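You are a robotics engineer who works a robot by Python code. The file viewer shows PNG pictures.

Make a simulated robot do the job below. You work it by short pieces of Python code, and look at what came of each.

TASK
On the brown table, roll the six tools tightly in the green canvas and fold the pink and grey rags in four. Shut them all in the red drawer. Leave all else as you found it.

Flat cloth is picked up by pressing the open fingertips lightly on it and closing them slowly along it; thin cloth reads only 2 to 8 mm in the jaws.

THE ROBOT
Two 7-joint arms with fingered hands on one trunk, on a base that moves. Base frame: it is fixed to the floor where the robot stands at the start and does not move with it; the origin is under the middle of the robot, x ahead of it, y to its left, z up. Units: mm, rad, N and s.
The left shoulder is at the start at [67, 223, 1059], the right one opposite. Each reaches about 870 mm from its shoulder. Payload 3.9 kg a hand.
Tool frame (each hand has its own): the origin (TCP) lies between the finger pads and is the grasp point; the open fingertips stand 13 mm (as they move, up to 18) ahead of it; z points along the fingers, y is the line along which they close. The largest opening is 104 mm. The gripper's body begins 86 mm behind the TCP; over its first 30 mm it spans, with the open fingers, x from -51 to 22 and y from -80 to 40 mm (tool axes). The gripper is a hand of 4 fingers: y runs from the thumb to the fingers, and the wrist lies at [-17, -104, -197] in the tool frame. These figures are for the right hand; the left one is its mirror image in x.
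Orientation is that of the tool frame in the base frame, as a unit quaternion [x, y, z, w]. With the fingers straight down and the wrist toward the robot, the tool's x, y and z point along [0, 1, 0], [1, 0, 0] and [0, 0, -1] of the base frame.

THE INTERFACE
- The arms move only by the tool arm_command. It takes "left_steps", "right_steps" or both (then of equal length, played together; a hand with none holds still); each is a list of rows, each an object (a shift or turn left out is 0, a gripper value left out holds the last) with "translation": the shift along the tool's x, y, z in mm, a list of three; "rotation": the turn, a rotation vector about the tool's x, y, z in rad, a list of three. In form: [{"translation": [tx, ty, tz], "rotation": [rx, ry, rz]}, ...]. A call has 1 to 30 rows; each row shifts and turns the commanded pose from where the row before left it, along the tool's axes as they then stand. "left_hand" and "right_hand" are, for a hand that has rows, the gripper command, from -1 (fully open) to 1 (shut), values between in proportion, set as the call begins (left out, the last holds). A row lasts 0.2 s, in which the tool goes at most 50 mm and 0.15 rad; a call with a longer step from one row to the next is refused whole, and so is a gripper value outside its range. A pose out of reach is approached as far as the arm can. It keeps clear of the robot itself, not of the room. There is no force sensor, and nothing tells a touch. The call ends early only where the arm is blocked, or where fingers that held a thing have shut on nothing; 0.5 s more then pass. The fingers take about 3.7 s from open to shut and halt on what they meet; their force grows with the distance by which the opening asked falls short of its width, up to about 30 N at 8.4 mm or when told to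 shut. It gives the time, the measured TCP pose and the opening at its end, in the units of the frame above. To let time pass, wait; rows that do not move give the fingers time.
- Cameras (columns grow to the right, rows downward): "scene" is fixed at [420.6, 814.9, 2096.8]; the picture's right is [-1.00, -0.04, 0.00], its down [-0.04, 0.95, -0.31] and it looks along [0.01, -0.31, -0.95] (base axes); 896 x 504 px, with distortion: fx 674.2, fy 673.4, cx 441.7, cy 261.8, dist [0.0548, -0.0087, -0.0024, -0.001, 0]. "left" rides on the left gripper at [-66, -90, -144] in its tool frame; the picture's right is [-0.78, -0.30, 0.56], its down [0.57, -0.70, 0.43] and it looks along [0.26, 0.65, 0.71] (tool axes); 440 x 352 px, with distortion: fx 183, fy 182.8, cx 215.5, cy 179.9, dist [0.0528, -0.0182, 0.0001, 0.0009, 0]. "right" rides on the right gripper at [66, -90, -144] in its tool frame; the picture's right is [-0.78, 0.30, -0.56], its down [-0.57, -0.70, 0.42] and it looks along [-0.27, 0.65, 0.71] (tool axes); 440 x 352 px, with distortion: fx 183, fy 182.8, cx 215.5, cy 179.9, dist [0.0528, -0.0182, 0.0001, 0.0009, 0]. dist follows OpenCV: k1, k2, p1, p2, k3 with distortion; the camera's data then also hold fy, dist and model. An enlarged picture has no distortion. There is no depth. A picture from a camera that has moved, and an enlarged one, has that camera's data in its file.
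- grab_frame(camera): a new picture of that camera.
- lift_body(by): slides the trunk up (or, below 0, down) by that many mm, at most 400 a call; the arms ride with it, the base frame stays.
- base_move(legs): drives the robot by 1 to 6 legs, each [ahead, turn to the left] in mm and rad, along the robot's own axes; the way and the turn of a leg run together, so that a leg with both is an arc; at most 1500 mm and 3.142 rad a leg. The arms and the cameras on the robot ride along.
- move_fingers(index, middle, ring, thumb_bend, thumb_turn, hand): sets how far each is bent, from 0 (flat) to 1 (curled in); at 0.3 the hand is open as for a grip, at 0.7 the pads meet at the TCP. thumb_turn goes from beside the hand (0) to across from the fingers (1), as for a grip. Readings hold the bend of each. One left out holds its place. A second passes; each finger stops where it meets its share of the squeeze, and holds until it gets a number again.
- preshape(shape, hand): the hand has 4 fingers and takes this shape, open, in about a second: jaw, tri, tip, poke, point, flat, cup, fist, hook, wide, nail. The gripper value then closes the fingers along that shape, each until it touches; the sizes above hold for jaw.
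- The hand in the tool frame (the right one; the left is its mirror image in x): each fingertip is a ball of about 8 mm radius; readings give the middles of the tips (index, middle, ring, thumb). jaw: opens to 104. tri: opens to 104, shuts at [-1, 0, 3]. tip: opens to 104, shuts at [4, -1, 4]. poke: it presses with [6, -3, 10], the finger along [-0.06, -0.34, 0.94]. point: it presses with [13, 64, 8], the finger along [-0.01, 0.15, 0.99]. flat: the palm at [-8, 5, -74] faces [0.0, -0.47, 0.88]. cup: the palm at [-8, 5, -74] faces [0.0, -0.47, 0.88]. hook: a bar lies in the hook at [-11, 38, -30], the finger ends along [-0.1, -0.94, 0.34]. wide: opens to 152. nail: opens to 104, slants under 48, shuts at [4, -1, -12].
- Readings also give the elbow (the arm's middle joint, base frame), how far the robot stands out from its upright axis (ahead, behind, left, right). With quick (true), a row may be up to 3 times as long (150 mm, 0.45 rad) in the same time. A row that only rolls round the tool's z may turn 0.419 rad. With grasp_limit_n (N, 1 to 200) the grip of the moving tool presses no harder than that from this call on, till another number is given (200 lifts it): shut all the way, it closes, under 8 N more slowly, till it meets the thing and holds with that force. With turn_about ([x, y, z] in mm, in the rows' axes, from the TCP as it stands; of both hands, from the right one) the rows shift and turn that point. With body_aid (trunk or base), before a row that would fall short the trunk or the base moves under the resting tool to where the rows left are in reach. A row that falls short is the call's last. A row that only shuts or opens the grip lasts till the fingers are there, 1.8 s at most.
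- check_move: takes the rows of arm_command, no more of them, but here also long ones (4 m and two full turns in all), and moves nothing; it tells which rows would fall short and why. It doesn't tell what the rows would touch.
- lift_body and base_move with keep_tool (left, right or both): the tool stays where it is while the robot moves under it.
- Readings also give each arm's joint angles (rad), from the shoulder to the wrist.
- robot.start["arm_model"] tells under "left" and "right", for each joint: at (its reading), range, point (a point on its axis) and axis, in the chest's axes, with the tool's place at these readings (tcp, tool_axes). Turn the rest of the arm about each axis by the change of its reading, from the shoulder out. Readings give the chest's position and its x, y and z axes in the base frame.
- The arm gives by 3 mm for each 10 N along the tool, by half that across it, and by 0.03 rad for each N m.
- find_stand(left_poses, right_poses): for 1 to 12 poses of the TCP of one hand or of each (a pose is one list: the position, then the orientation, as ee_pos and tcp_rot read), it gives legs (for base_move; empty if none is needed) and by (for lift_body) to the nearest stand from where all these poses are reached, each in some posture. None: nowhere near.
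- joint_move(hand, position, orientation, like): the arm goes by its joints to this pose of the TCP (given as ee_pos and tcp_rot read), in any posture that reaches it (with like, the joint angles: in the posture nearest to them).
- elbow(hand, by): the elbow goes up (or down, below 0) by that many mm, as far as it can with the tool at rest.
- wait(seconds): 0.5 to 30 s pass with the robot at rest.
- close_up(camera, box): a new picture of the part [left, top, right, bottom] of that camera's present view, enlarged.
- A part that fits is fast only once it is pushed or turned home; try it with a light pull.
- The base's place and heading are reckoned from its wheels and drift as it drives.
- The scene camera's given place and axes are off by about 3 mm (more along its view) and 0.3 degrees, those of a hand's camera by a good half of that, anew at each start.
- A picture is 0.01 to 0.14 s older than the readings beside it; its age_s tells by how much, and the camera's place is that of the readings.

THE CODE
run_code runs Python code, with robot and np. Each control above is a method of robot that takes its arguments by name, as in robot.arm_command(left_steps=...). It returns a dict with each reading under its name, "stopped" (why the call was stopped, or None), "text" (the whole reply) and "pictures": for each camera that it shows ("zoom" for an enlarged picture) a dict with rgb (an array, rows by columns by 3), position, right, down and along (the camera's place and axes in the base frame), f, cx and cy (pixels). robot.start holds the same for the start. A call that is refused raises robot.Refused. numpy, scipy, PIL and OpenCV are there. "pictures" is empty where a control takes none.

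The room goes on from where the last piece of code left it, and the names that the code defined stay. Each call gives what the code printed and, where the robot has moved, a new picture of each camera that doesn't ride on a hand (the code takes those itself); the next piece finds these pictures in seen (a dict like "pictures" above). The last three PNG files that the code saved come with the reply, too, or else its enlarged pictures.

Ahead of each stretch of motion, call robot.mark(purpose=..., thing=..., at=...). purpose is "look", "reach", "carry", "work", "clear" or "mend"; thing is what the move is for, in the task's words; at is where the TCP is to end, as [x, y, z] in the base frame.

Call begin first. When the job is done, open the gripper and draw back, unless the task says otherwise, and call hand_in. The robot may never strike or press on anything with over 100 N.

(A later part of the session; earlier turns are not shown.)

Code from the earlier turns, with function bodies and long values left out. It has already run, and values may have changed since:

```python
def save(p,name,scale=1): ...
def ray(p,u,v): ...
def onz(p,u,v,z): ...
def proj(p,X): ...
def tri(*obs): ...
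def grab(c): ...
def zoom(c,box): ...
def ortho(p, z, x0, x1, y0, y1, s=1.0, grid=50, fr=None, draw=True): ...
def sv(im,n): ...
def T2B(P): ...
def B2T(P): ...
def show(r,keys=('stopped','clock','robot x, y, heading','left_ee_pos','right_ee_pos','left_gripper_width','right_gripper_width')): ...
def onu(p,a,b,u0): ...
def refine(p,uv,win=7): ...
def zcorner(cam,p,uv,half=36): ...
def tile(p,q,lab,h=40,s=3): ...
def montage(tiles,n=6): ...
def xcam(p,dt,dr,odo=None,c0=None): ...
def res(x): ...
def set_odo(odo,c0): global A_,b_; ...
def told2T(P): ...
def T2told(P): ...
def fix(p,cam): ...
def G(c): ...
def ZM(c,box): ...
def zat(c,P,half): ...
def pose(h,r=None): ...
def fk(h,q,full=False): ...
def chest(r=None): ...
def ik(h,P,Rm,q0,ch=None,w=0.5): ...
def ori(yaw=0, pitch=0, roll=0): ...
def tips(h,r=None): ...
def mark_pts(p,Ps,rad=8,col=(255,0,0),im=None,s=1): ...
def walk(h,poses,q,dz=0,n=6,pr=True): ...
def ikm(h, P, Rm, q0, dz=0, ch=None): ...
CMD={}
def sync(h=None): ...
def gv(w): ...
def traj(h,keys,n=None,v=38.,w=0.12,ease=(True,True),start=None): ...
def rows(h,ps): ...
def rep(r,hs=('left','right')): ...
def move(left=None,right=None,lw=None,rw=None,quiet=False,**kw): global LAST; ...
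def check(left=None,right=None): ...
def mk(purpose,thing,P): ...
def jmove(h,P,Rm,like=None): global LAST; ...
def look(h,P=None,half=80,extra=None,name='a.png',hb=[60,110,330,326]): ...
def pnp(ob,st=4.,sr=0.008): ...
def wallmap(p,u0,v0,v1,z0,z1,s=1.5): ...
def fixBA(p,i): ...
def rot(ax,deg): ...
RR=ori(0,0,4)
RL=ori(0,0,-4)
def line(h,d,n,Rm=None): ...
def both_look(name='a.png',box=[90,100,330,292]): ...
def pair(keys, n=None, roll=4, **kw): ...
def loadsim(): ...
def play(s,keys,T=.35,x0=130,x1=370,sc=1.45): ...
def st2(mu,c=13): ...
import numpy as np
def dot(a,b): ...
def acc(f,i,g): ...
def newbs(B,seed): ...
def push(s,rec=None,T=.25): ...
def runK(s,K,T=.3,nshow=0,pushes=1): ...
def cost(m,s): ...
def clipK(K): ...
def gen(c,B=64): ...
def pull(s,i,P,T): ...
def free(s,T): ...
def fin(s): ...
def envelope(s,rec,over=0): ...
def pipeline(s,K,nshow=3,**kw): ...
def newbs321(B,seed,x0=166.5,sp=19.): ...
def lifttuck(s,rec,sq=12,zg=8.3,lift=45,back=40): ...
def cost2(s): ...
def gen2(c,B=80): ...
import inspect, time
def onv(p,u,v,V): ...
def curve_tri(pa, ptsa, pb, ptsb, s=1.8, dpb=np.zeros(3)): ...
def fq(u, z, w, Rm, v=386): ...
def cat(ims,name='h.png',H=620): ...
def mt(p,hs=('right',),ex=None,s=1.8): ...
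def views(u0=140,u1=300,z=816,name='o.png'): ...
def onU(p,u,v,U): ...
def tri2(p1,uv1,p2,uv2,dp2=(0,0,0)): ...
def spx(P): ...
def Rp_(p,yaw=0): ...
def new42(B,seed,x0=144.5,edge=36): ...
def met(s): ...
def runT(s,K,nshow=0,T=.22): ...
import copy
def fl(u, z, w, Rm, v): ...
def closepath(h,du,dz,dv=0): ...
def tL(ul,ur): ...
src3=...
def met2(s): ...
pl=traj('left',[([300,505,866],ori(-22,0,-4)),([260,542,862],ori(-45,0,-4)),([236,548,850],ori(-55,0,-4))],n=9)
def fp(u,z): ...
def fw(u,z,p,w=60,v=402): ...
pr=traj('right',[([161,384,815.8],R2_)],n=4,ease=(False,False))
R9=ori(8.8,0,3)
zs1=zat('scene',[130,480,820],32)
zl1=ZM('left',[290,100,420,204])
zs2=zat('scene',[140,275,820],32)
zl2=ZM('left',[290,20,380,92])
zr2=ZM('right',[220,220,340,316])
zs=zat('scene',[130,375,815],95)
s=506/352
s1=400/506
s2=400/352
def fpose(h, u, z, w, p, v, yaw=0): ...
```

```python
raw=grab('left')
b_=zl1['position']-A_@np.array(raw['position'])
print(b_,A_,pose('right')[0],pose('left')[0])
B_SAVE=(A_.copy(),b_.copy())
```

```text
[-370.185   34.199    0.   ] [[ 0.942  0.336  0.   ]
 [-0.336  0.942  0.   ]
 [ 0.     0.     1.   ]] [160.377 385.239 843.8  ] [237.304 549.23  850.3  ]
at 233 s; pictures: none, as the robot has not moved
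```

```python
mk('reach','green canvas',fpose('right',169,813,22,15,269)[0])
pr=traj('right',[([160.5,386,858],R9),([158,360,874],ori(5,0,3)),fpose('right',174,868,22,10,280),fpose('right',171,845,22,15,268),fpose('right',170,818,22,15,268)],n=12)
pl=[CMD['left']]*2+traj('left',[([185,535,866],ori(-30,0,-4)),fpose('left',146,850,22,12,480,-6),fpose('left',142,818,22,15,471)],n=10)
r=move(left=pl,right=pr,lw=22,rw=22)
b,a=both_look('h.png',[110,130,310,290])
zs=zat('scene',[150,375,815],95); sv(ortho(zs,822,70,220,240,520,4,grid=10),'o.png')
```

```text
t 235.5 stopped None
  left [131.  472.3 824.4] err [ 1.1  1.3 -0.1] [ 0.1 -0.1  0.1] w 21.1 q [ 0.22  0.46 -0.69  2.03  0.25 -1.57  0.91] 
    tips [[148.7, 464.2, 815.5], [147.3, 482.9, 815.0], [149.2, 503.3, 816.5], [110.9, 472.1, 826.8]]
  right [150.9 266.9 826.8] err [-0.3 -1.1 -0.7] [ 0.1 -0.3  0. ] w 22.8 q [ 0.53  0.88 -0.98  2.05  0.59 -1.31  1.18] 
    tips [[168.5, 274.6, 818.9], [167.9, 256.3, 817.5], [168.5, 235.5, 819.3], [130.9, 266.7, 829.0]]
at 235 s; pictures: scene, h.png, o.png
```

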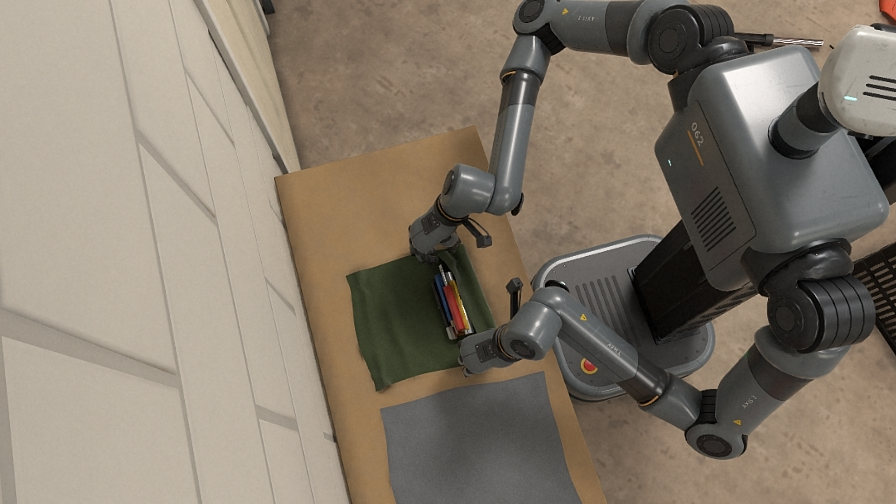

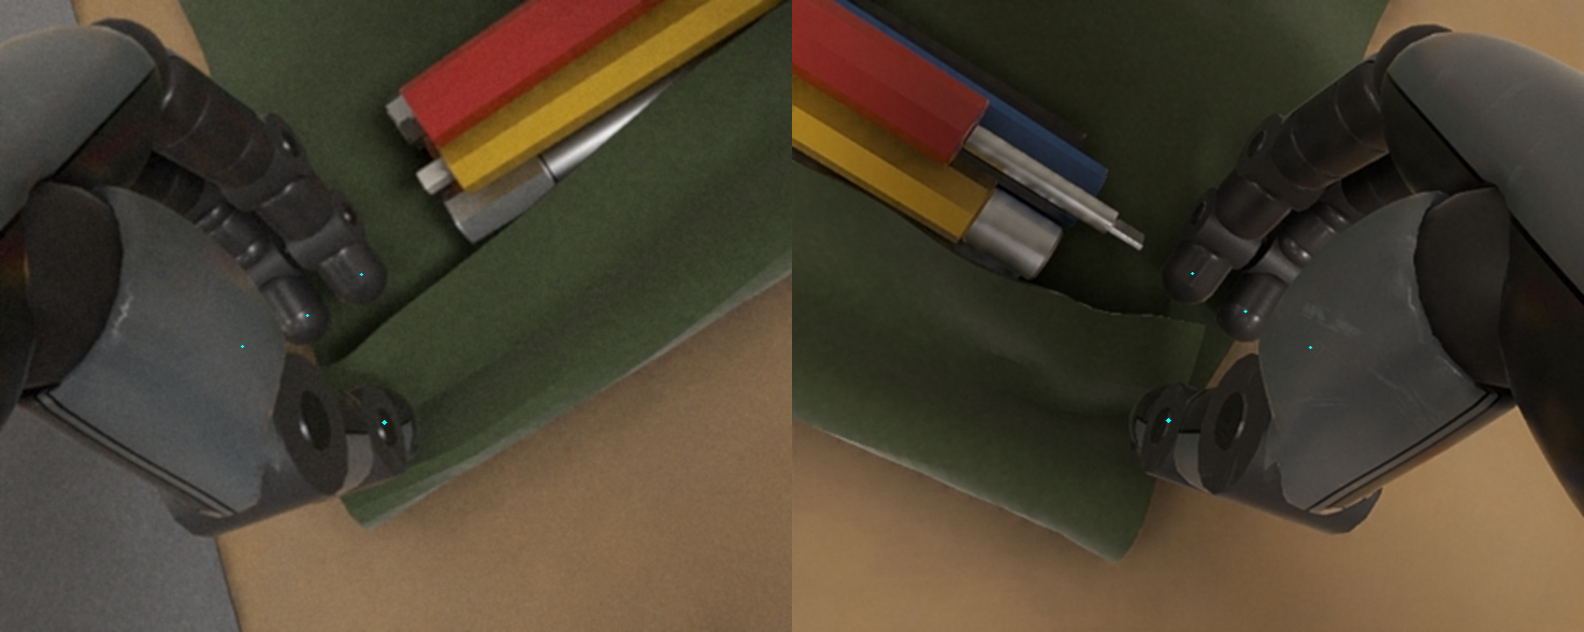

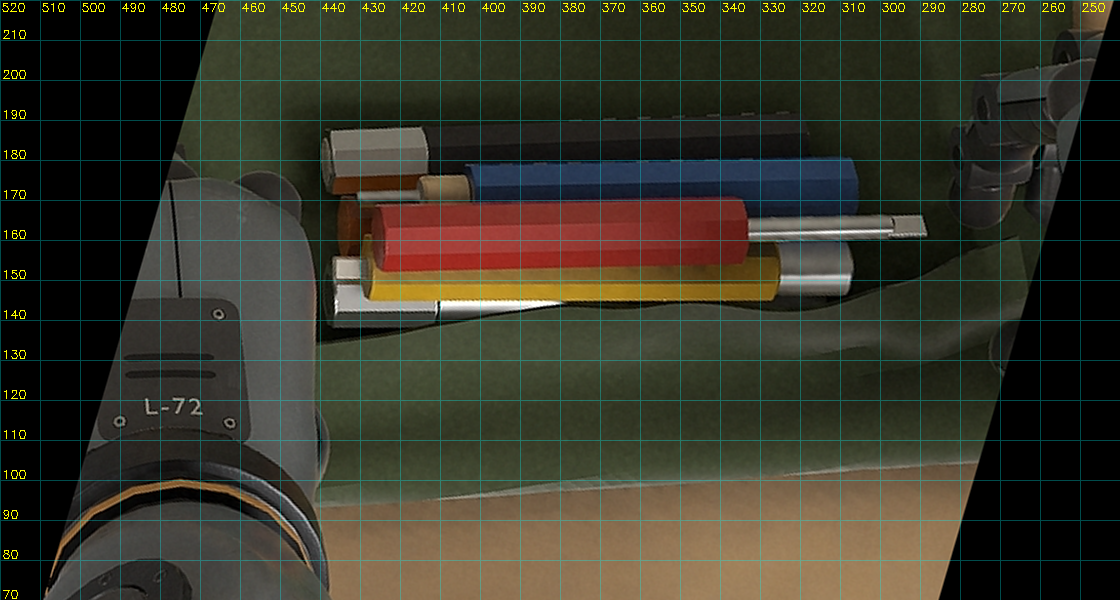

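```python
pr=traj('right',[fpose('right',168,811.3,22,15,270),fpose('right',160,811,22,15,271),fpose('right',152,811,22,15,271)],n=5)
pl=traj('left',[fpose('left',140,811.3,22,15,469),fpose('left',133,811,22,15,469),fpose('left',125,811,22,15,469)],n=5)
r=move(left=pl,right=pr)
b,a=both_look('h.png',[130,150,290,278])
```

```text
t 236.9 stopped None
  left [113.9 470.1 817.6] err [1.  1.1 0.1] [ 0.2 -0.1  0. ] w 21.1 q [ 0.18  0.47 -0.72  2.07  0.21 -1.56  0.93] 
    tips [[131.6, 462.0, 808.7], [130.2, 480.7, 808.2], [132.1, 501.1, 809.8], [93.8, 470.0, 820.0]]
  right [132.8 269.8 819.7] err [-0.4 -1.2 -0.8] [ 0.2 -0.4 -0. ] w 22.8 q [ 0.49  0.89 -0.99  2.09  0.55 -1.31  1.21] 
    tips [[150.4, 277.6, 811.9], [149.8, 259.2, 810.4], [150.4, 238.4, 812.2], [112.8, 269.6, 821.9]]
at 237 s; pictures: scene, h.png
```

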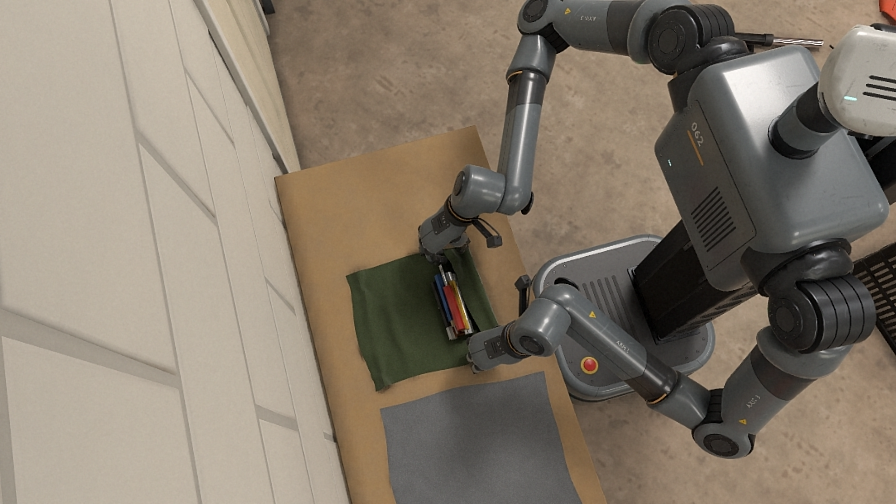

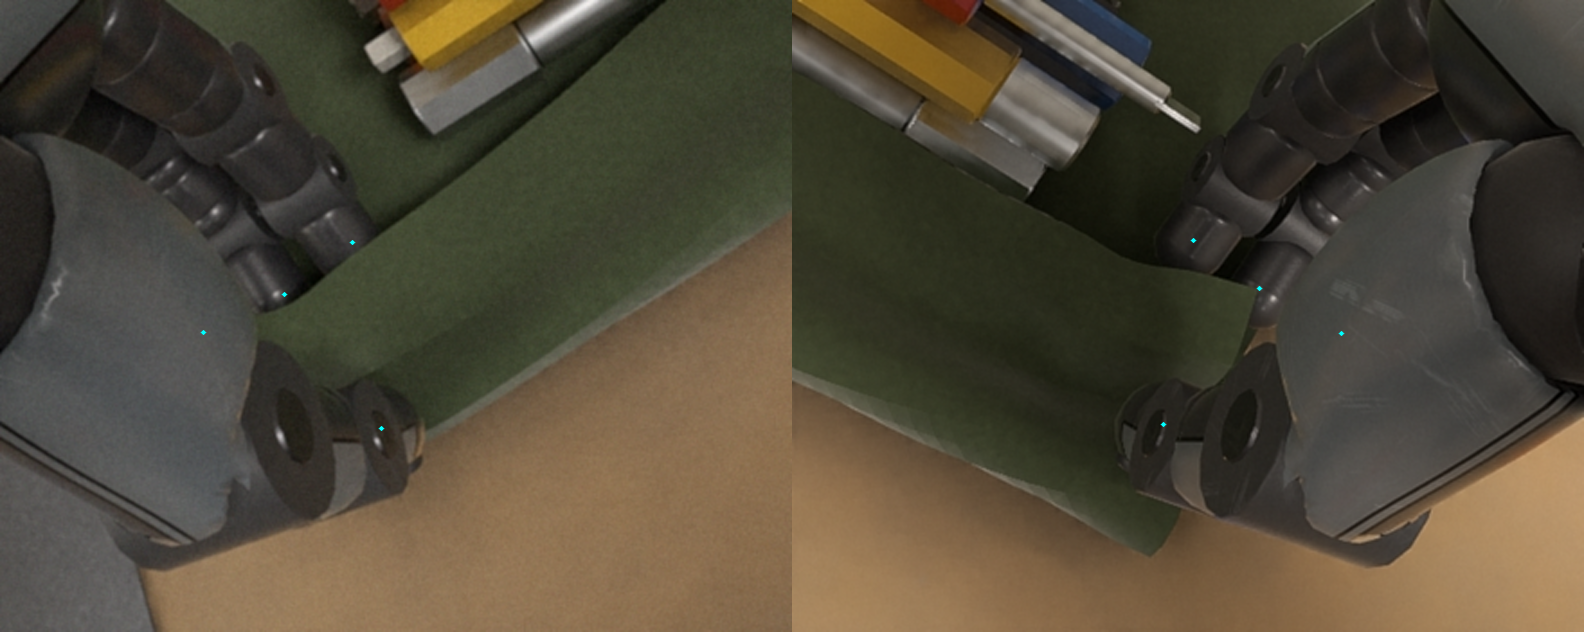

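```python
pl=traj('left',[(CMD['left'][0]+[7.5,0,-3.3],CMD['left'][1])],n=4,ease=(False,False))
pr=traj('right',[(CMD['right'][0]+[4,1,-3.8],CMD['right'][1])],n=4,ease=(False,False))
r=move(left=pl+[pl[-1]],right=pr+[pr[-1]],lw=0,rw=0,grasp_limit_n=12)
for h in('left','right'): t=tips(h);print(np.linalg.norm(t[:3]-t[3],axis=1))
b,a=both_look('h.png',[130,150,290,278])
```

```text
t 238.3 stopped None
  left [121.3 470.4 814.5] err [0.9 1.4 0.3] [ 0.2 -0.1  0. ] w 0.0 q [ 0.19  0.46 -0.71  2.04  0.22 -1.55  0.92] 
    tips [[124.6, 463.0, 808.7], [121.5, 481.6, 808.4], [123.7, 500.1, 811.7], [110.2, 470.3, 813.4]]
  right [137.  271.5 816. ] err [-0.2 -0.5 -0.7] [ 0.2 -0.4 -0. ] w 0.0 q [ 0.51  0.89 -1.01  2.07  0.55 -1.3   1.21] 
    tips [[140.8, 279.5, 811.1], [138.6, 260.9, 809.9], [137.5, 241.6, 813.7], [126.4, 271.8, 814.0]]
[16.822 16.74  32.754]
[16.596 16.877 32.136]
at 238 s; pictures: scene, h.png
```

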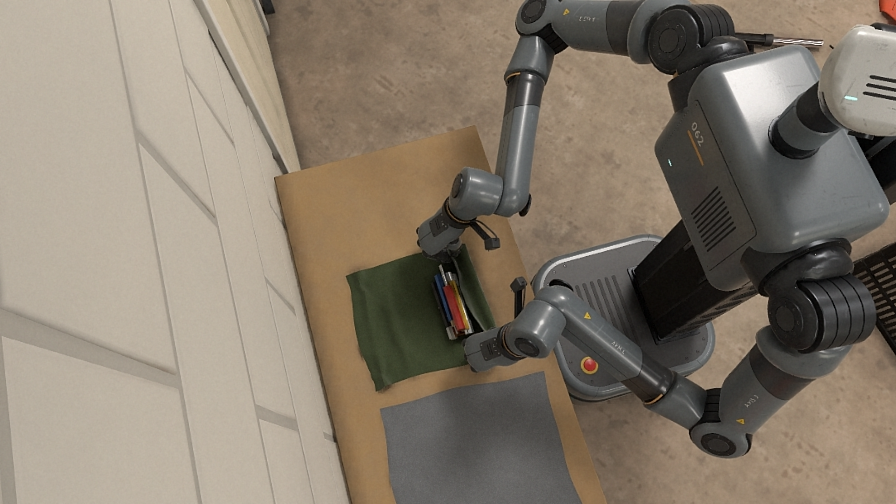

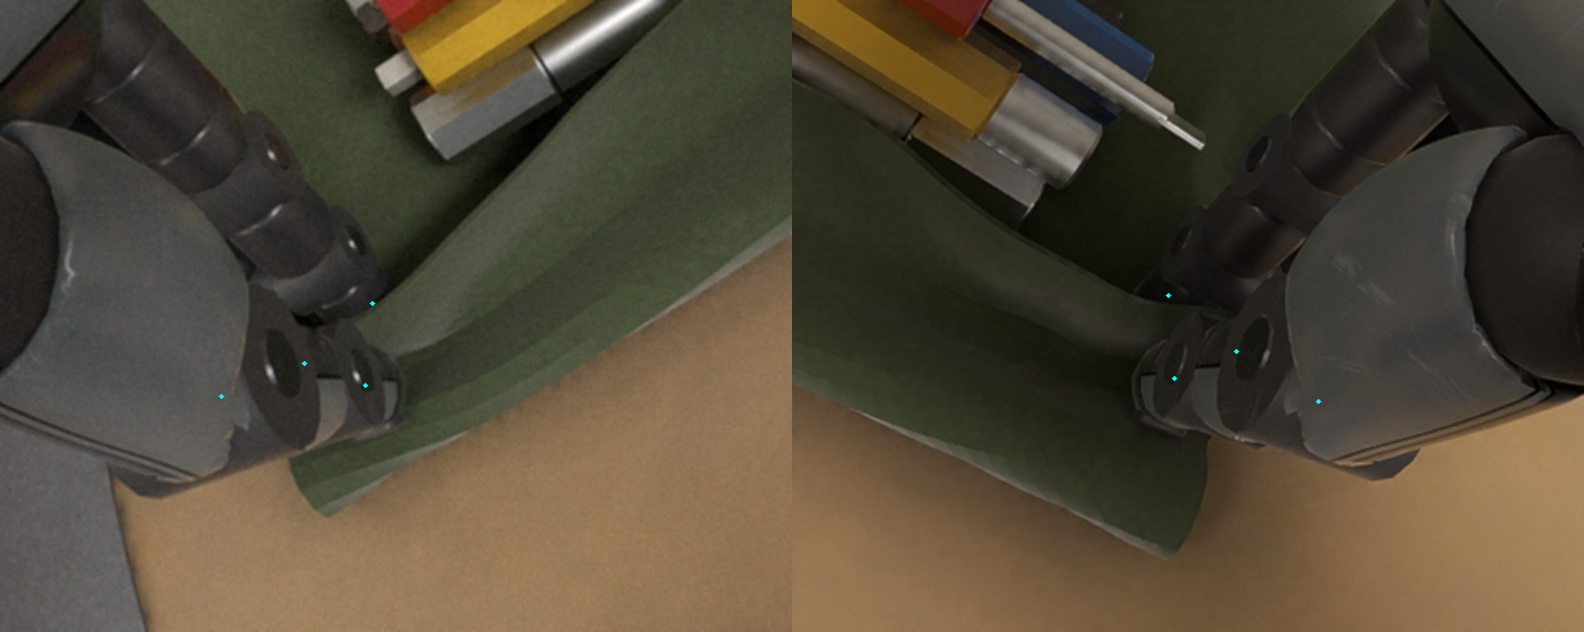

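```python
mk('work','green canvas',[191,265,846])
KL=[(110,845,14,468,270),(128,880,18,465,266),(165,881,28,464,265),(186,863,35,464,265),(192,846,40,464,265)]
kl=[(np.array([u+5,vl,z-3]),rot('y',p)@RL) for u,z,p,vl,vr in KL]
kr=[(np.array([u-1.7+(14 if i==0 else 0),vr,z]),rot('y',p)@RR) for i,(u,z,p,vl,vr) in enumerate(KL)]
r=move(left=traj('left',kl,n=12),right=traj('right',kr,n=12))
for h in('left','right'): t=tips(h);print(np.linalg.norm(t[:3]-t[3],axis=1))
zs=zat('scene',[170,375,810],95); sv(ortho(zs,818,100,260,240,520,4,grid=10),'o.png')
b,a=both_look('h.png',[40,70,310,292])
```

```text
t 241.2 stopped None
  left [197.7 464.3 843.2] err [0.7 0.3 0.2] [-0.  -0.  -0.1] w 0.0 q [ 0.64  0.28 -0.52  1.46  0.65 -1.83  0.76] 
    tips [[197.9, 457.0, 838.0], [196.2, 475.1, 838.6], [196.4, 493.4, 841.6], [186.9, 465.2, 846.2]]
  right [190.4 264.2 845.4] err [ 0.1 -0.8 -0.6] [ 0.  -0.1  0.2] w 0.0 q [ 0.82  0.68 -0.91  1.57  1.13 -1.58  0.91] 
    tips [[191.0, 271.9, 839.9], [189.2, 253.6, 839.3], [190.0, 234.4, 843.2], [181.1, 263.5, 848.4]]
[15.968 15.577 30.138]
[15.494 15.659 30.804]
at 241 s; pictures: scene, o.png, h.png
```

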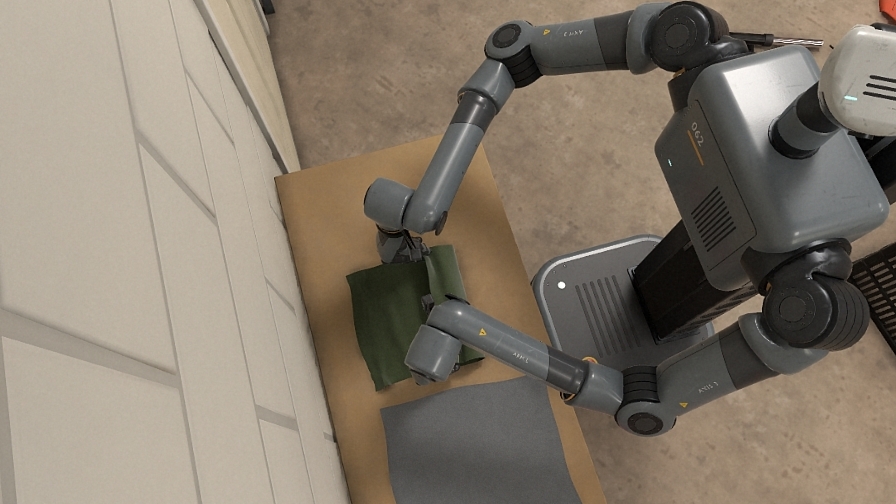

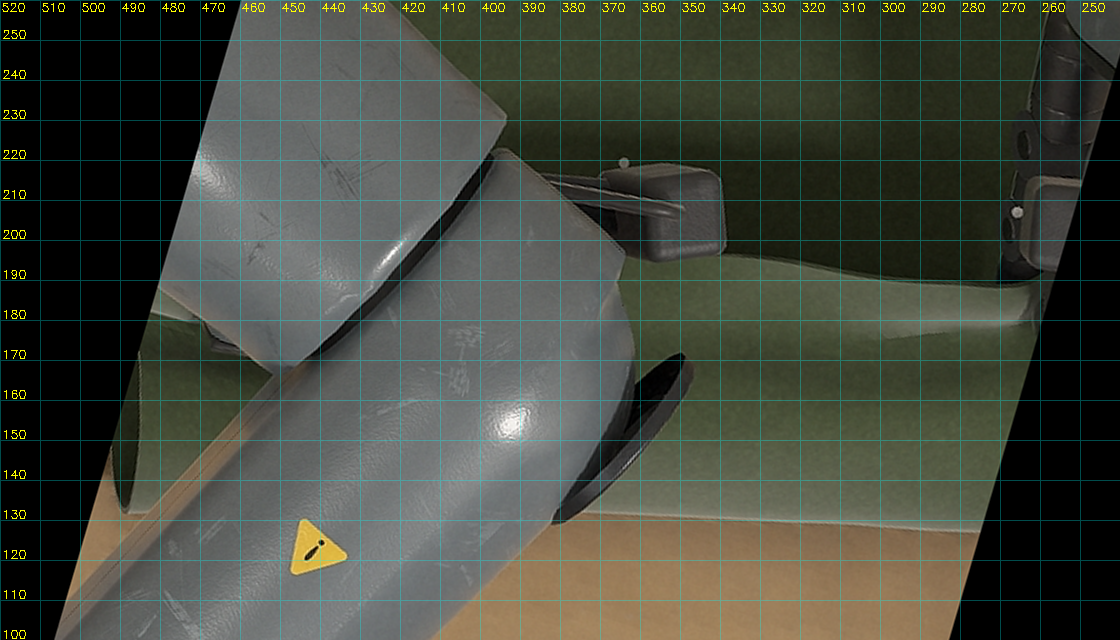

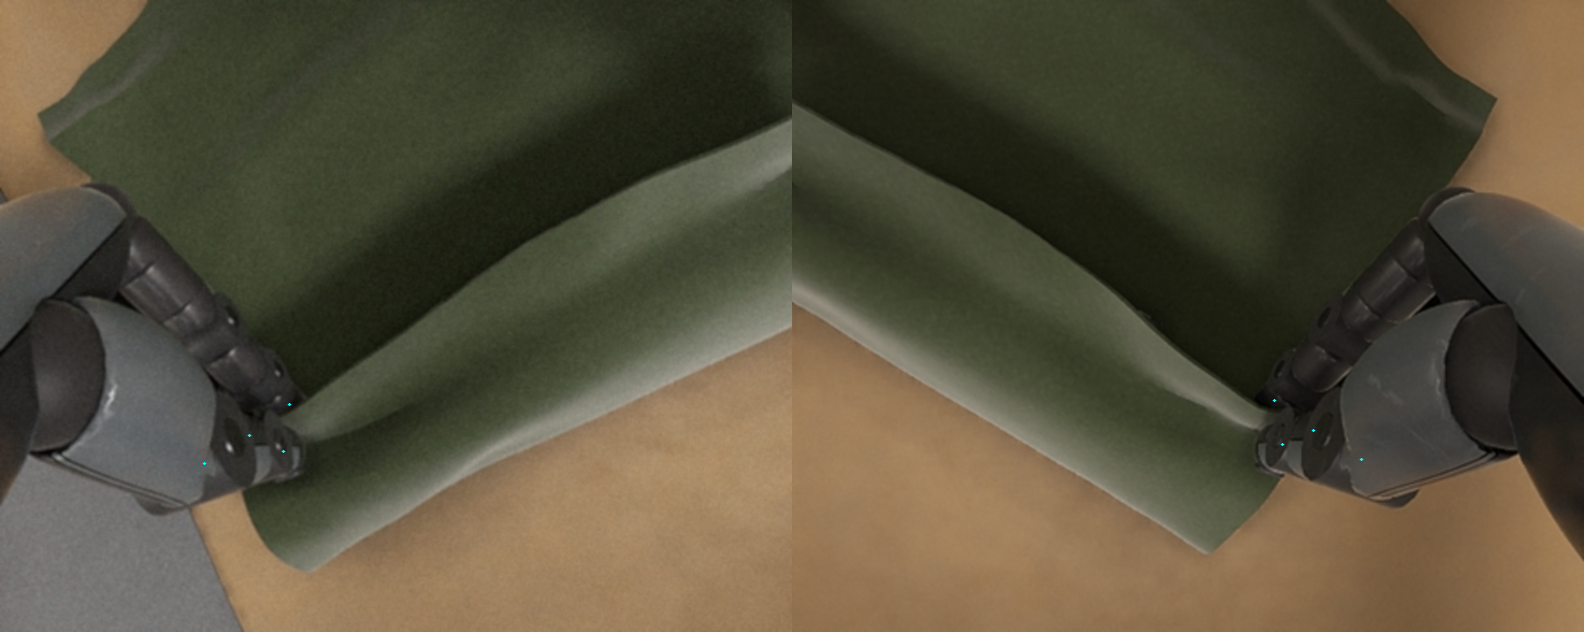

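```python
r=move(left=traj('left',[(np.array([198+5,464,836-3]),rot('y',43)@RL)],n=4),right=traj('right',[(np.array([206-1.7,265,836]),rot('y',43)@RR)],n=4))
zs=zat('scene',[170,375,810],95); sv(ortho(zs,818,100,260,240,520,4,grid=10),'o.png')
b,a=both_look('h.png',[40,70,310,292])
```

```text
t 242.3 stopped None
  left [203.9 465.6 832.8] err [ 0.9  1.6 -0.2] [ 0.1  0.2 -0. ] w 0.0 q [ 0.68  0.26 -0.53  1.34  0.69 -1.83  0.73] 
    tips [[203.8, 458.3, 827.6], [202.1, 476.4, 828.3], [202.5, 494.7, 831.4], [193.3, 466.5, 836.4]]
  right [203.9 264.  835.7] err [-0.4 -1.  -0.3] [ 0.2 -0.1  0.1] w 0.0 q [ 0.87  0.62 -0.92  1.42  1.16 -1.59  0.84] 
    tips [[204.2, 271.7, 830.2], [202.4, 253.4, 829.6], [203.4, 234.2, 833.5], [194.8, 263.2, 839.1]]
at 242 s; pictures: scene, o.png, h.png
```

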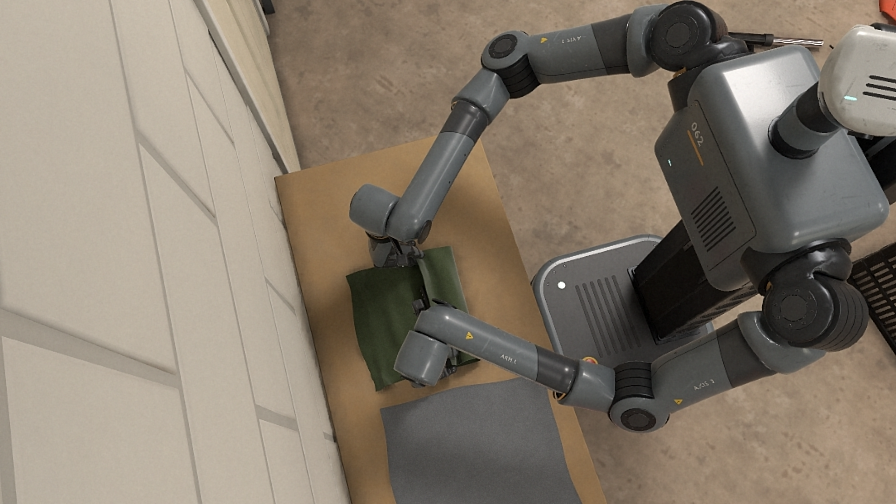

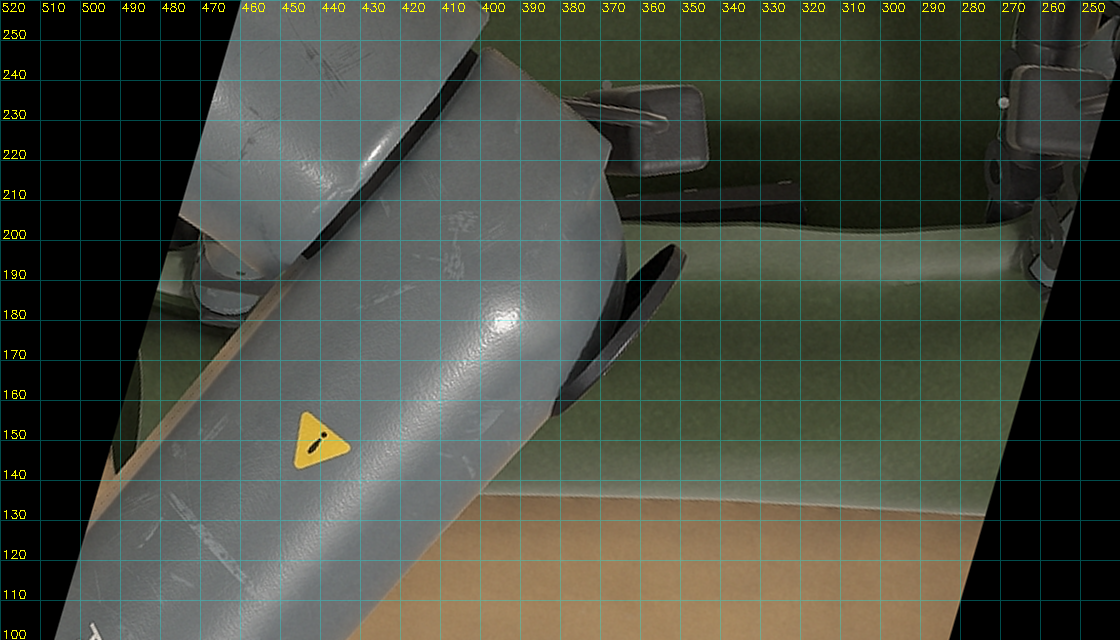

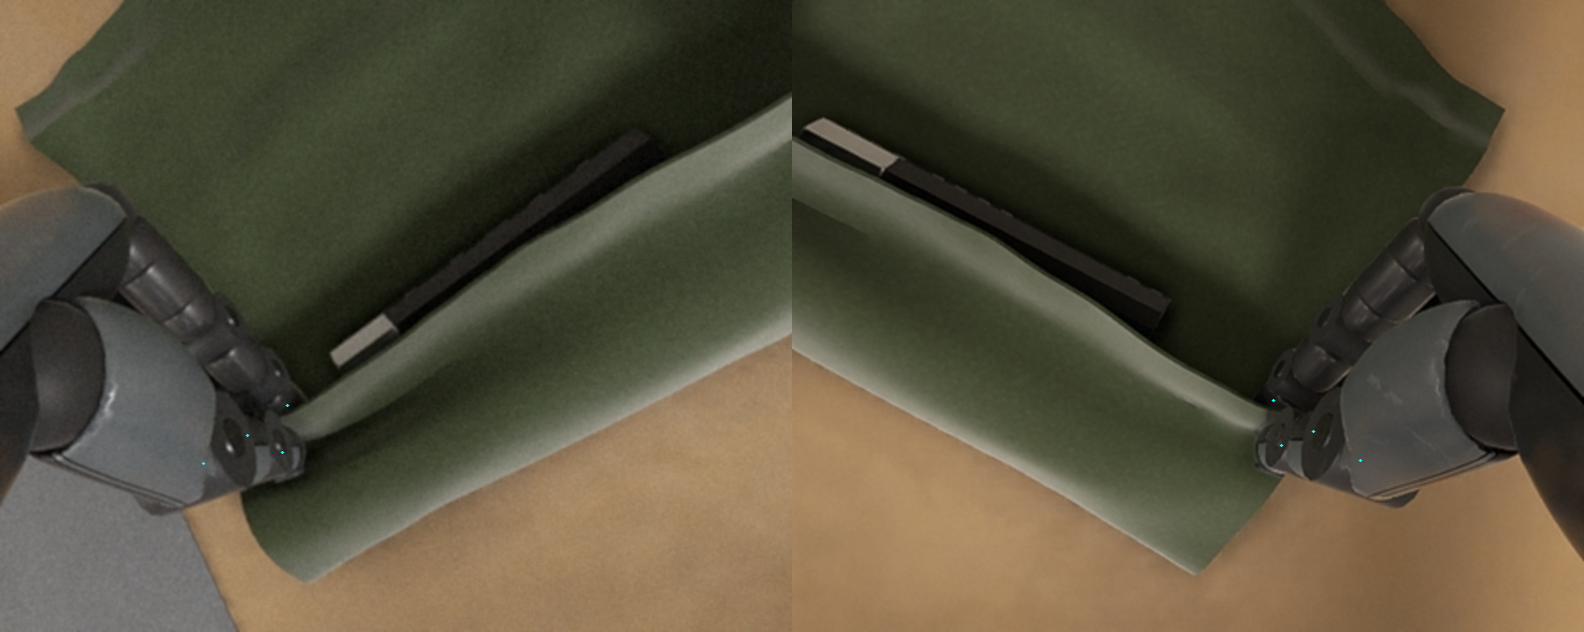

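```python
pl=traj('left',[(np.array([203+5,464,836-3]),rot('y',43)@RL)],n=2);pr=traj('right',[(np.array([213-1.7,265,836]),rot('y',43)@RR)],n=2)
r=move(left=pl,right=pr,quiet=True)
mk('clear','green canvas',[225,265,842])
r=move(left=line('left',[12,0,3],4),right=line('right',[12,0,3],4),lw=26,rw=26,quiet=True)
mk('reach','green canvas',[322,286,832])
pl,pr=pair([(240,856,34,464,268),(290,858,16,465,278),(320,846,4,465,285),(324,836,0,465,286)],v=30)
r=move(left=pl,right=pr,lw=33,rw=33)
zs=zat('scene',[250,375,810],110); sv(ortho(zs,810,90,400,230,520,3,grid=10),'o.png')
b,a=both_look('h.png',[0,120,290,352])
```

```text
t 246.3 stopped None
  left [328.6 466.7 832.2] err [1.1 1.7 0.2] [ 0.1  0.2 -0.2] w 32.7 q [ 0.6   0.35 -0.66  1.41  0.23 -1.16  0.82] 
    tips [[352.5, 456.9, 828.8], [352.5, 477.5, 827.5], [353.9, 498.3, 829.8], [303.5, 466.9, 829.6]]
  right [324.3 285.4 835.4] err [ 0.3 -0.6 -0.6] [ 0.1 -0.1  0.3] w 32.0 q [ 0.78  0.63 -1.02  1.49  0.48 -1.02  1.08] 
    tips [[348.3, 295.3, 832.3], [348.7, 275.0, 830.7], [349.1, 254.3, 832.6], [299.5, 285.4, 832.0]]
at 246 s; pictures: scene, o.png, h.png
```

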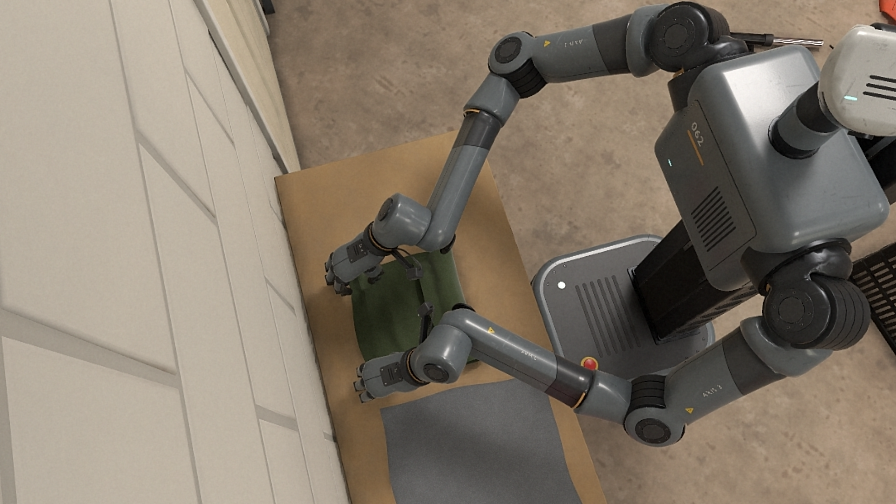

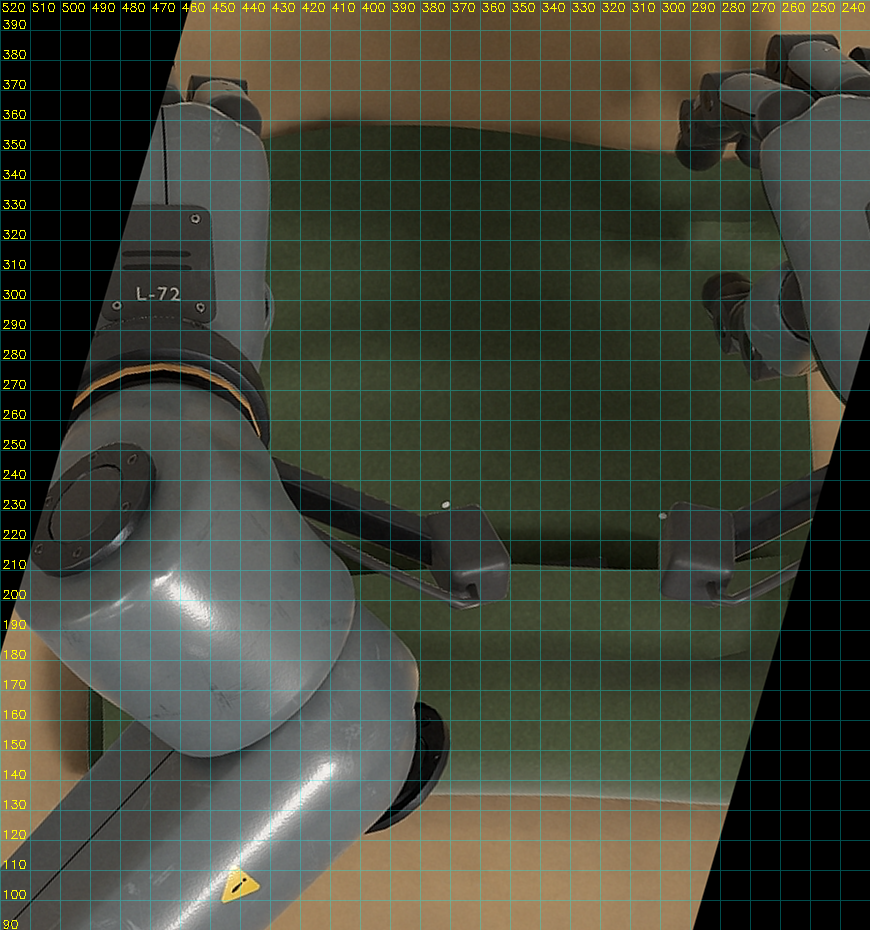

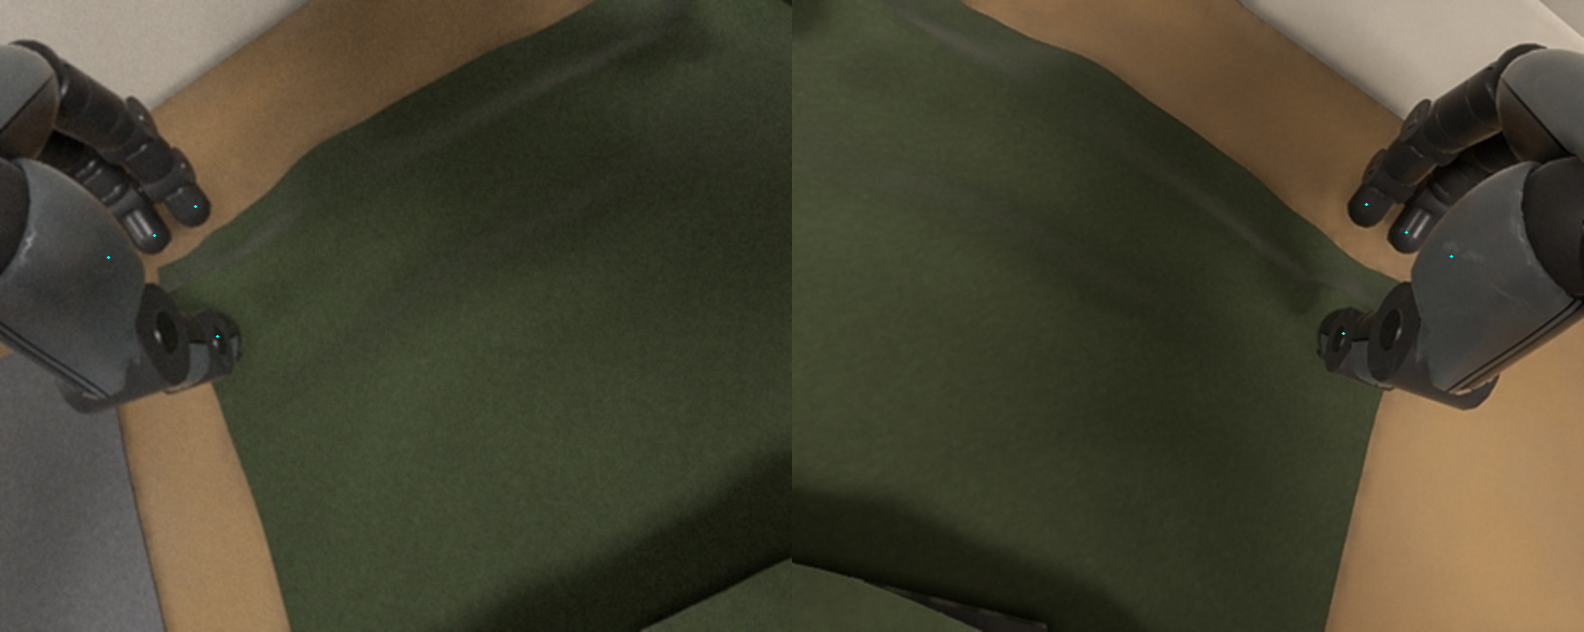

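```python
src4=src3.replace("s.cc=u(.3,.9)","s.cc=u(.55,1.05)").replace("s.rc=u(.4,1.)","s.rc=u(.25,.6)").replace("s.rr=u(.12,.35)","s.rr=u(.08,.25)").replace("s.rb=u(.5,1.8,(B,1))","s.rb=u(.8,2.4,(B,1))")
g2={};exec(src4,g2);BS2=g2['BS']
t0=time.time();s00=new42(16,3,x0=145.5,edge=37)
def met3(s):
    m=met(s);out=[]
    for X,C in zip(s.X,s.C):
        rr=np.abs(X-C.mean());out.append((np.ptp(X[:62].real)+2,np.percentile(rr[:64],95)))
    return np.hstack([m,np.array(out)])
def cinch(s,node,K,nshow=0,T=.25,rel=.6):
    ri=[]
    def rec():
        if nshow:
            m=met3(s);ri.append(np.hstack([s.img(b,x0=70,x1=230,sc=1.5,lab='P%.0f %.2f w%.0f h%.0f W%.0f R%.0f'%tuple(m[b])) for b in range(nshow)]))
    for i,q in enumerate(K):
        pull(s,node,q[0]+1j*q[1],T if i>3 else .15)
        if i>=4: rec()
    m1=met3(s);free(s,rel);rec();return ri,m1
outs=[]
for node in (64,61):
    L=(node-1)*4.012-108.5-50+4   # free length from the far rod's bottom
    def inv(th,sl=3):
        t=np.radians(th);z=(195+10.3j)+10*np.exp(1j*(t-np.pi/2))+(L-10*t-sl)*np.exp(1j*t);return (z.real,z.imag)
    K=[inv(30),inv(60),inv(90),inv(120),inv(148)]+([(126,28),(129,14),(134,6)] if node==64 else [(133,30),(132,16),(135,6)])
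    s=copy.deepcopy(s00);ri,m1=cinch(s,node,K,3);print(node,L,np.round(K,0).tolist());print(np.percentile(m1,[10,50,90],axis=0).round(2).T.tolist());print(np.percentile(met3(s),[10,50,90],axis=0).round(2).T.tolist(),round(time.time()-t0));outs.append(np.vstack(ri))
sv(np.hstack(outs),'sim.png')
```

```text
64 98.25599999999997 [[278.0, 47.0], [246.0, 79.0], [205.0, 90.0], [167.0, 80.0], [141.0, 56.0], [126.0, 28.0], [129.0, 14.0], [134.0, 6.0]]
[[183.25, 184.32, 185.3], [1.88, 1.89, 1.9], [62.72, 65.73, 66.08], [31.13, 31.77, 32.03], [76.84, 77.57, 79.21], [36.67, 36.9, 37.37]]
[[188.64, 191.48, 202.82], [1.71, 1.81, 1.84], [69.56, 72.14, 74.36], [30.2, 30.54, 30.72], [79.21, 80.51, 86.25], [38.41, 40.14, 45.25]] 11
61 86.21999999999997 [[268.0, 41.0], [240.0, 68.0], [205.0, 78.0], [173.0, 69.0], [152.0, 49.0], [133.0, 30.0], [132.0, 16.0], [135.0, 6.0]]
[[183.45, 184.16, 184.83], [1.88, 1.89, 1.91], [57.29, 64.55, 68.34], [31.78, 32.14, 32.97], [75.22, 77.94, 78.94], [36.88, 37.55, 39.64]]
[[198.87, 300.0, 300.0], [1.35, 1.38, 1.76], [73.05, 74.19, 81.33], [29.86, 30.28, 30.77], [79.93, 82.39, 87.31], [39.57, 40.52, 42.57]] 21
at 246 s; pictures: sim.png
```

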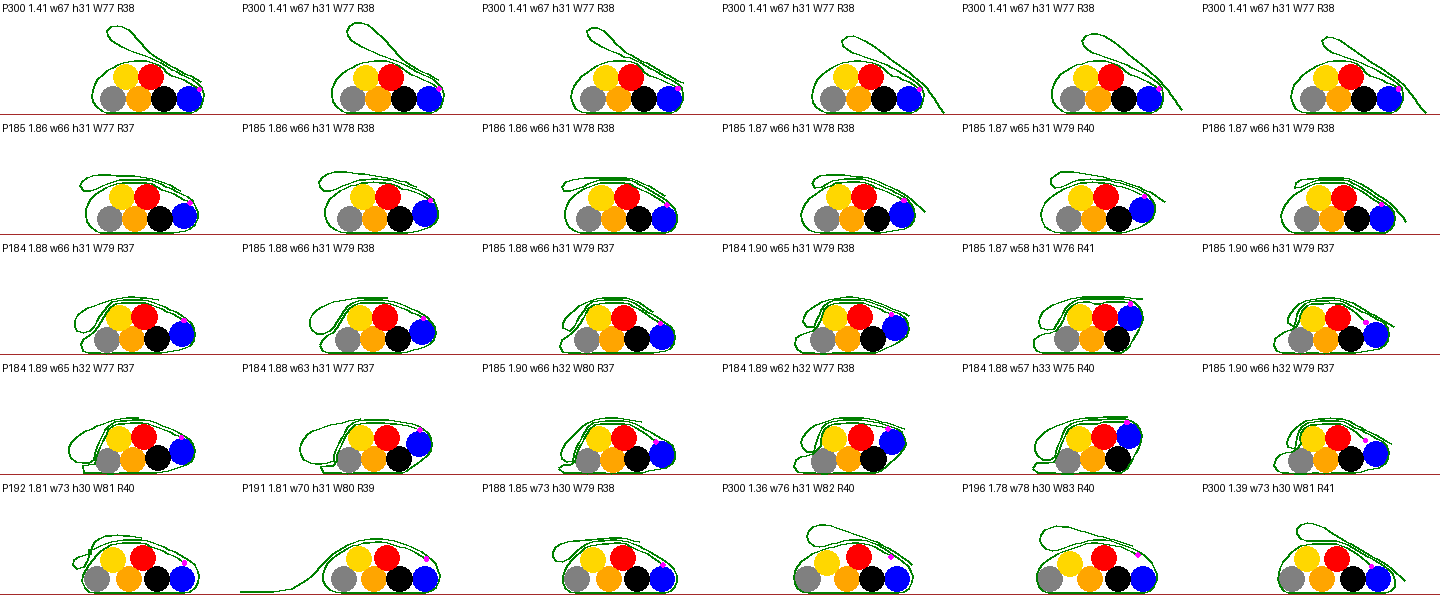

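```python
zl=ZM('left',[130,140,290,268]);zr=ZM('right',[150,140,310,268])
cat([ortho(zl,803,280,380,400,520,5,grid=10),ortho(zr,803,280,380,240,360,5,grid=10)],H=500)
```

```text
at 246 s; pictures: h.png
```

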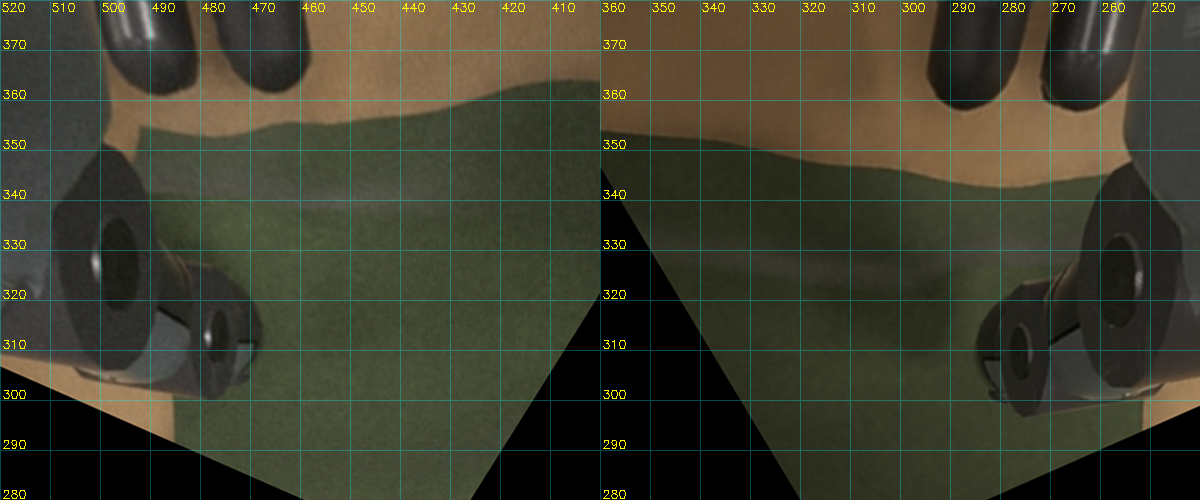

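```python
r=move(left=traj('left',[([326.5,463.5,811.8],RL)],n=4),right=traj('right',[([317,287,811.8],RR)],n=4))
eL=pose('left')[0][2]-811.8;eR=pose('right')[0][2]-811.8;print(eL,eR)
dl=-max(0,1.2-eL);dr=-max(0,1.2-eR)
r=move(left=closepath('left',-13,dl),right=closepath('right',-13,dr),lw=0,rw=0,grasp_limit_n=14)
for h in('left','right'): t=tips(h);print(np.linalg.norm(t[:3]-t[3],axis=1))
b,a=both_look('h.png',[110,130,290,274])
```

```text
t 247.5 stopped None
  left [327.  464.4 813.1] err [0.5 0.9 1.3] [ 0.2  0.1 -0.2] w 33.0 q [ 0.58  0.33 -0.68  1.37  0.21 -1.11  0.83] 
    tips [[350.9, 454.5, 809.7], [351.0, 475.2, 808.4], [352.4, 496.0, 810.9], [301.9, 464.6, 810.5]]
  right [317.1 286.9 812.1] err [ 0.1 -0.1  0.3] [ 0.1 -0.2  0.3] w 32.3 q [ 0.76  0.62 -1.05  1.47  0.44 -0.98  1.11] 
    tips [[341.1, 296.8, 809.1], [341.5, 276.5, 807.4], [341.9, 255.8, 809.4], [292.3, 287.0, 808.6]]
1.3000000000000682 0.3000000000000682
t 249.3 stopped None
  left [313.9 464.8 813.7] err [0.4 1.3 1.9] [ 0.2  0.1 -0.2] w 0.0 q [ 0.55  0.34 -0.68  1.43  0.19 -1.13  0.84] 
    tips [[320.8, 457.5, 809.0], [319.8, 475.4, 808.7], [314.4, 494.7, 811.1], [303.3, 464.2, 810.0]]
  right [303.8 287.3 813.7] err [-0.2  0.3  2.8] [ 0.2 -0.4  0.4] w 0.0 q [ 0.73  0.64 -1.05  1.53  0.41 -1.    1.13] 
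    tips [[308.3, 294.8, 809.2], [307.0, 276.1, 807.4], [305.4, 257.3, 810.6], [292.4, 286.8, 808.5]]
[18.756 20.005 32.487]
[17.844 18.165 32.249]
at 249 s; pictures: scene, h.png
```

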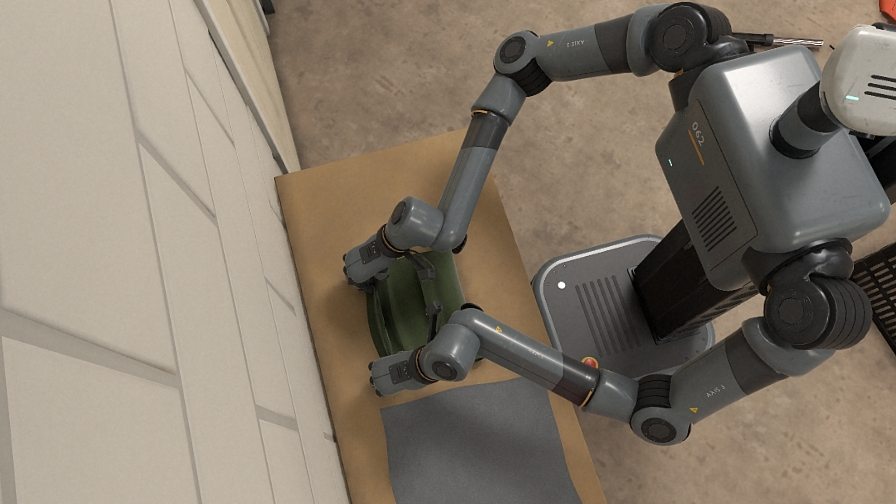

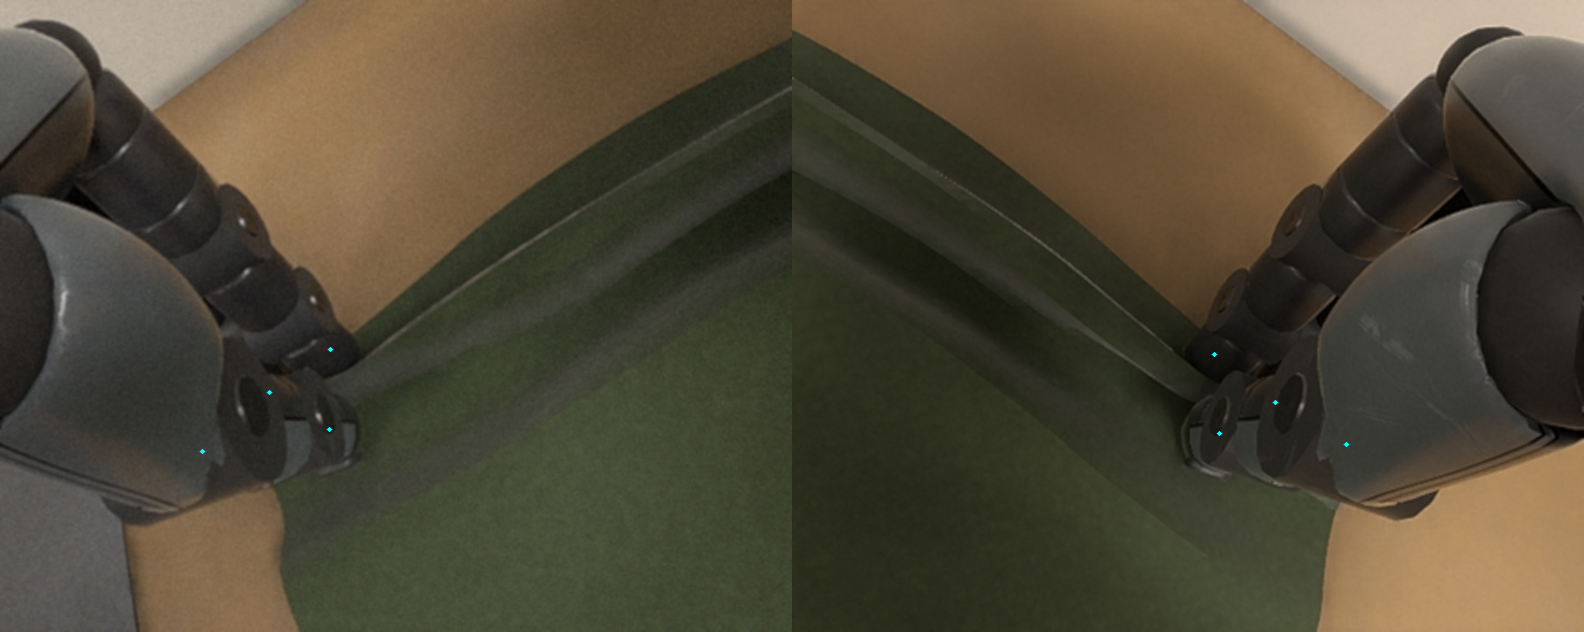

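```python
mk('work','green canvas',[118,287,832])
pl,pr=pair([(305,828,0,464,287),(293,860,-3,464,287),(258,897,-8,464,287),(208,911,-14,464,287),(164,900,-20,464,287),(141,885,-23,464,287)],v=26)
r=move(left=pl,right=pr)
for h in('left','right'): t=tips(h);print(np.linalg.norm(t[:3]-t[3],axis=1))
zs=zat('scene',[160,385,830],100); sv(ortho(zs,812,80,260,240,520,3.5,grid=10),'o.png')
z2=zat('scene',[170,490,820],30);save(z2,'e.png')
b,a=both_look('h.png',[0,120,290,352])
```

```text
t 252.1 stopped None
  left [144.2 464.8 881.5] err [-0.3  0.8  0.5] [0.1 0.1 0.1] w 0.0 q [-0.02  0.55 -0.83  2.17 -0.53 -1.11  1.15] 
    tips [[150.6, 457.2, 879.4], [149.1, 474.1, 879.2], [145.2, 493.8, 879.6], [137.8, 464.5, 874.4]]
  right [139.4 286.5 883.7] err [-1.6 -0.5 -1.3] [ 0.2 -0.3 -0. ] w 0.0 q [ 0.27  0.93 -1.09  2.23 -0.42 -1.15  1.53] 
    tips [[145.0, 293.3, 881.9], [145.1, 275.6, 880.9], [141.7, 257.7, 880.9], [133.2, 286.3, 877.1]]
[15.55  15.614 30.679]
[14.523 16.524 30.091]
at 252 s; pictures: scene, o.png, e.png, h.png
```

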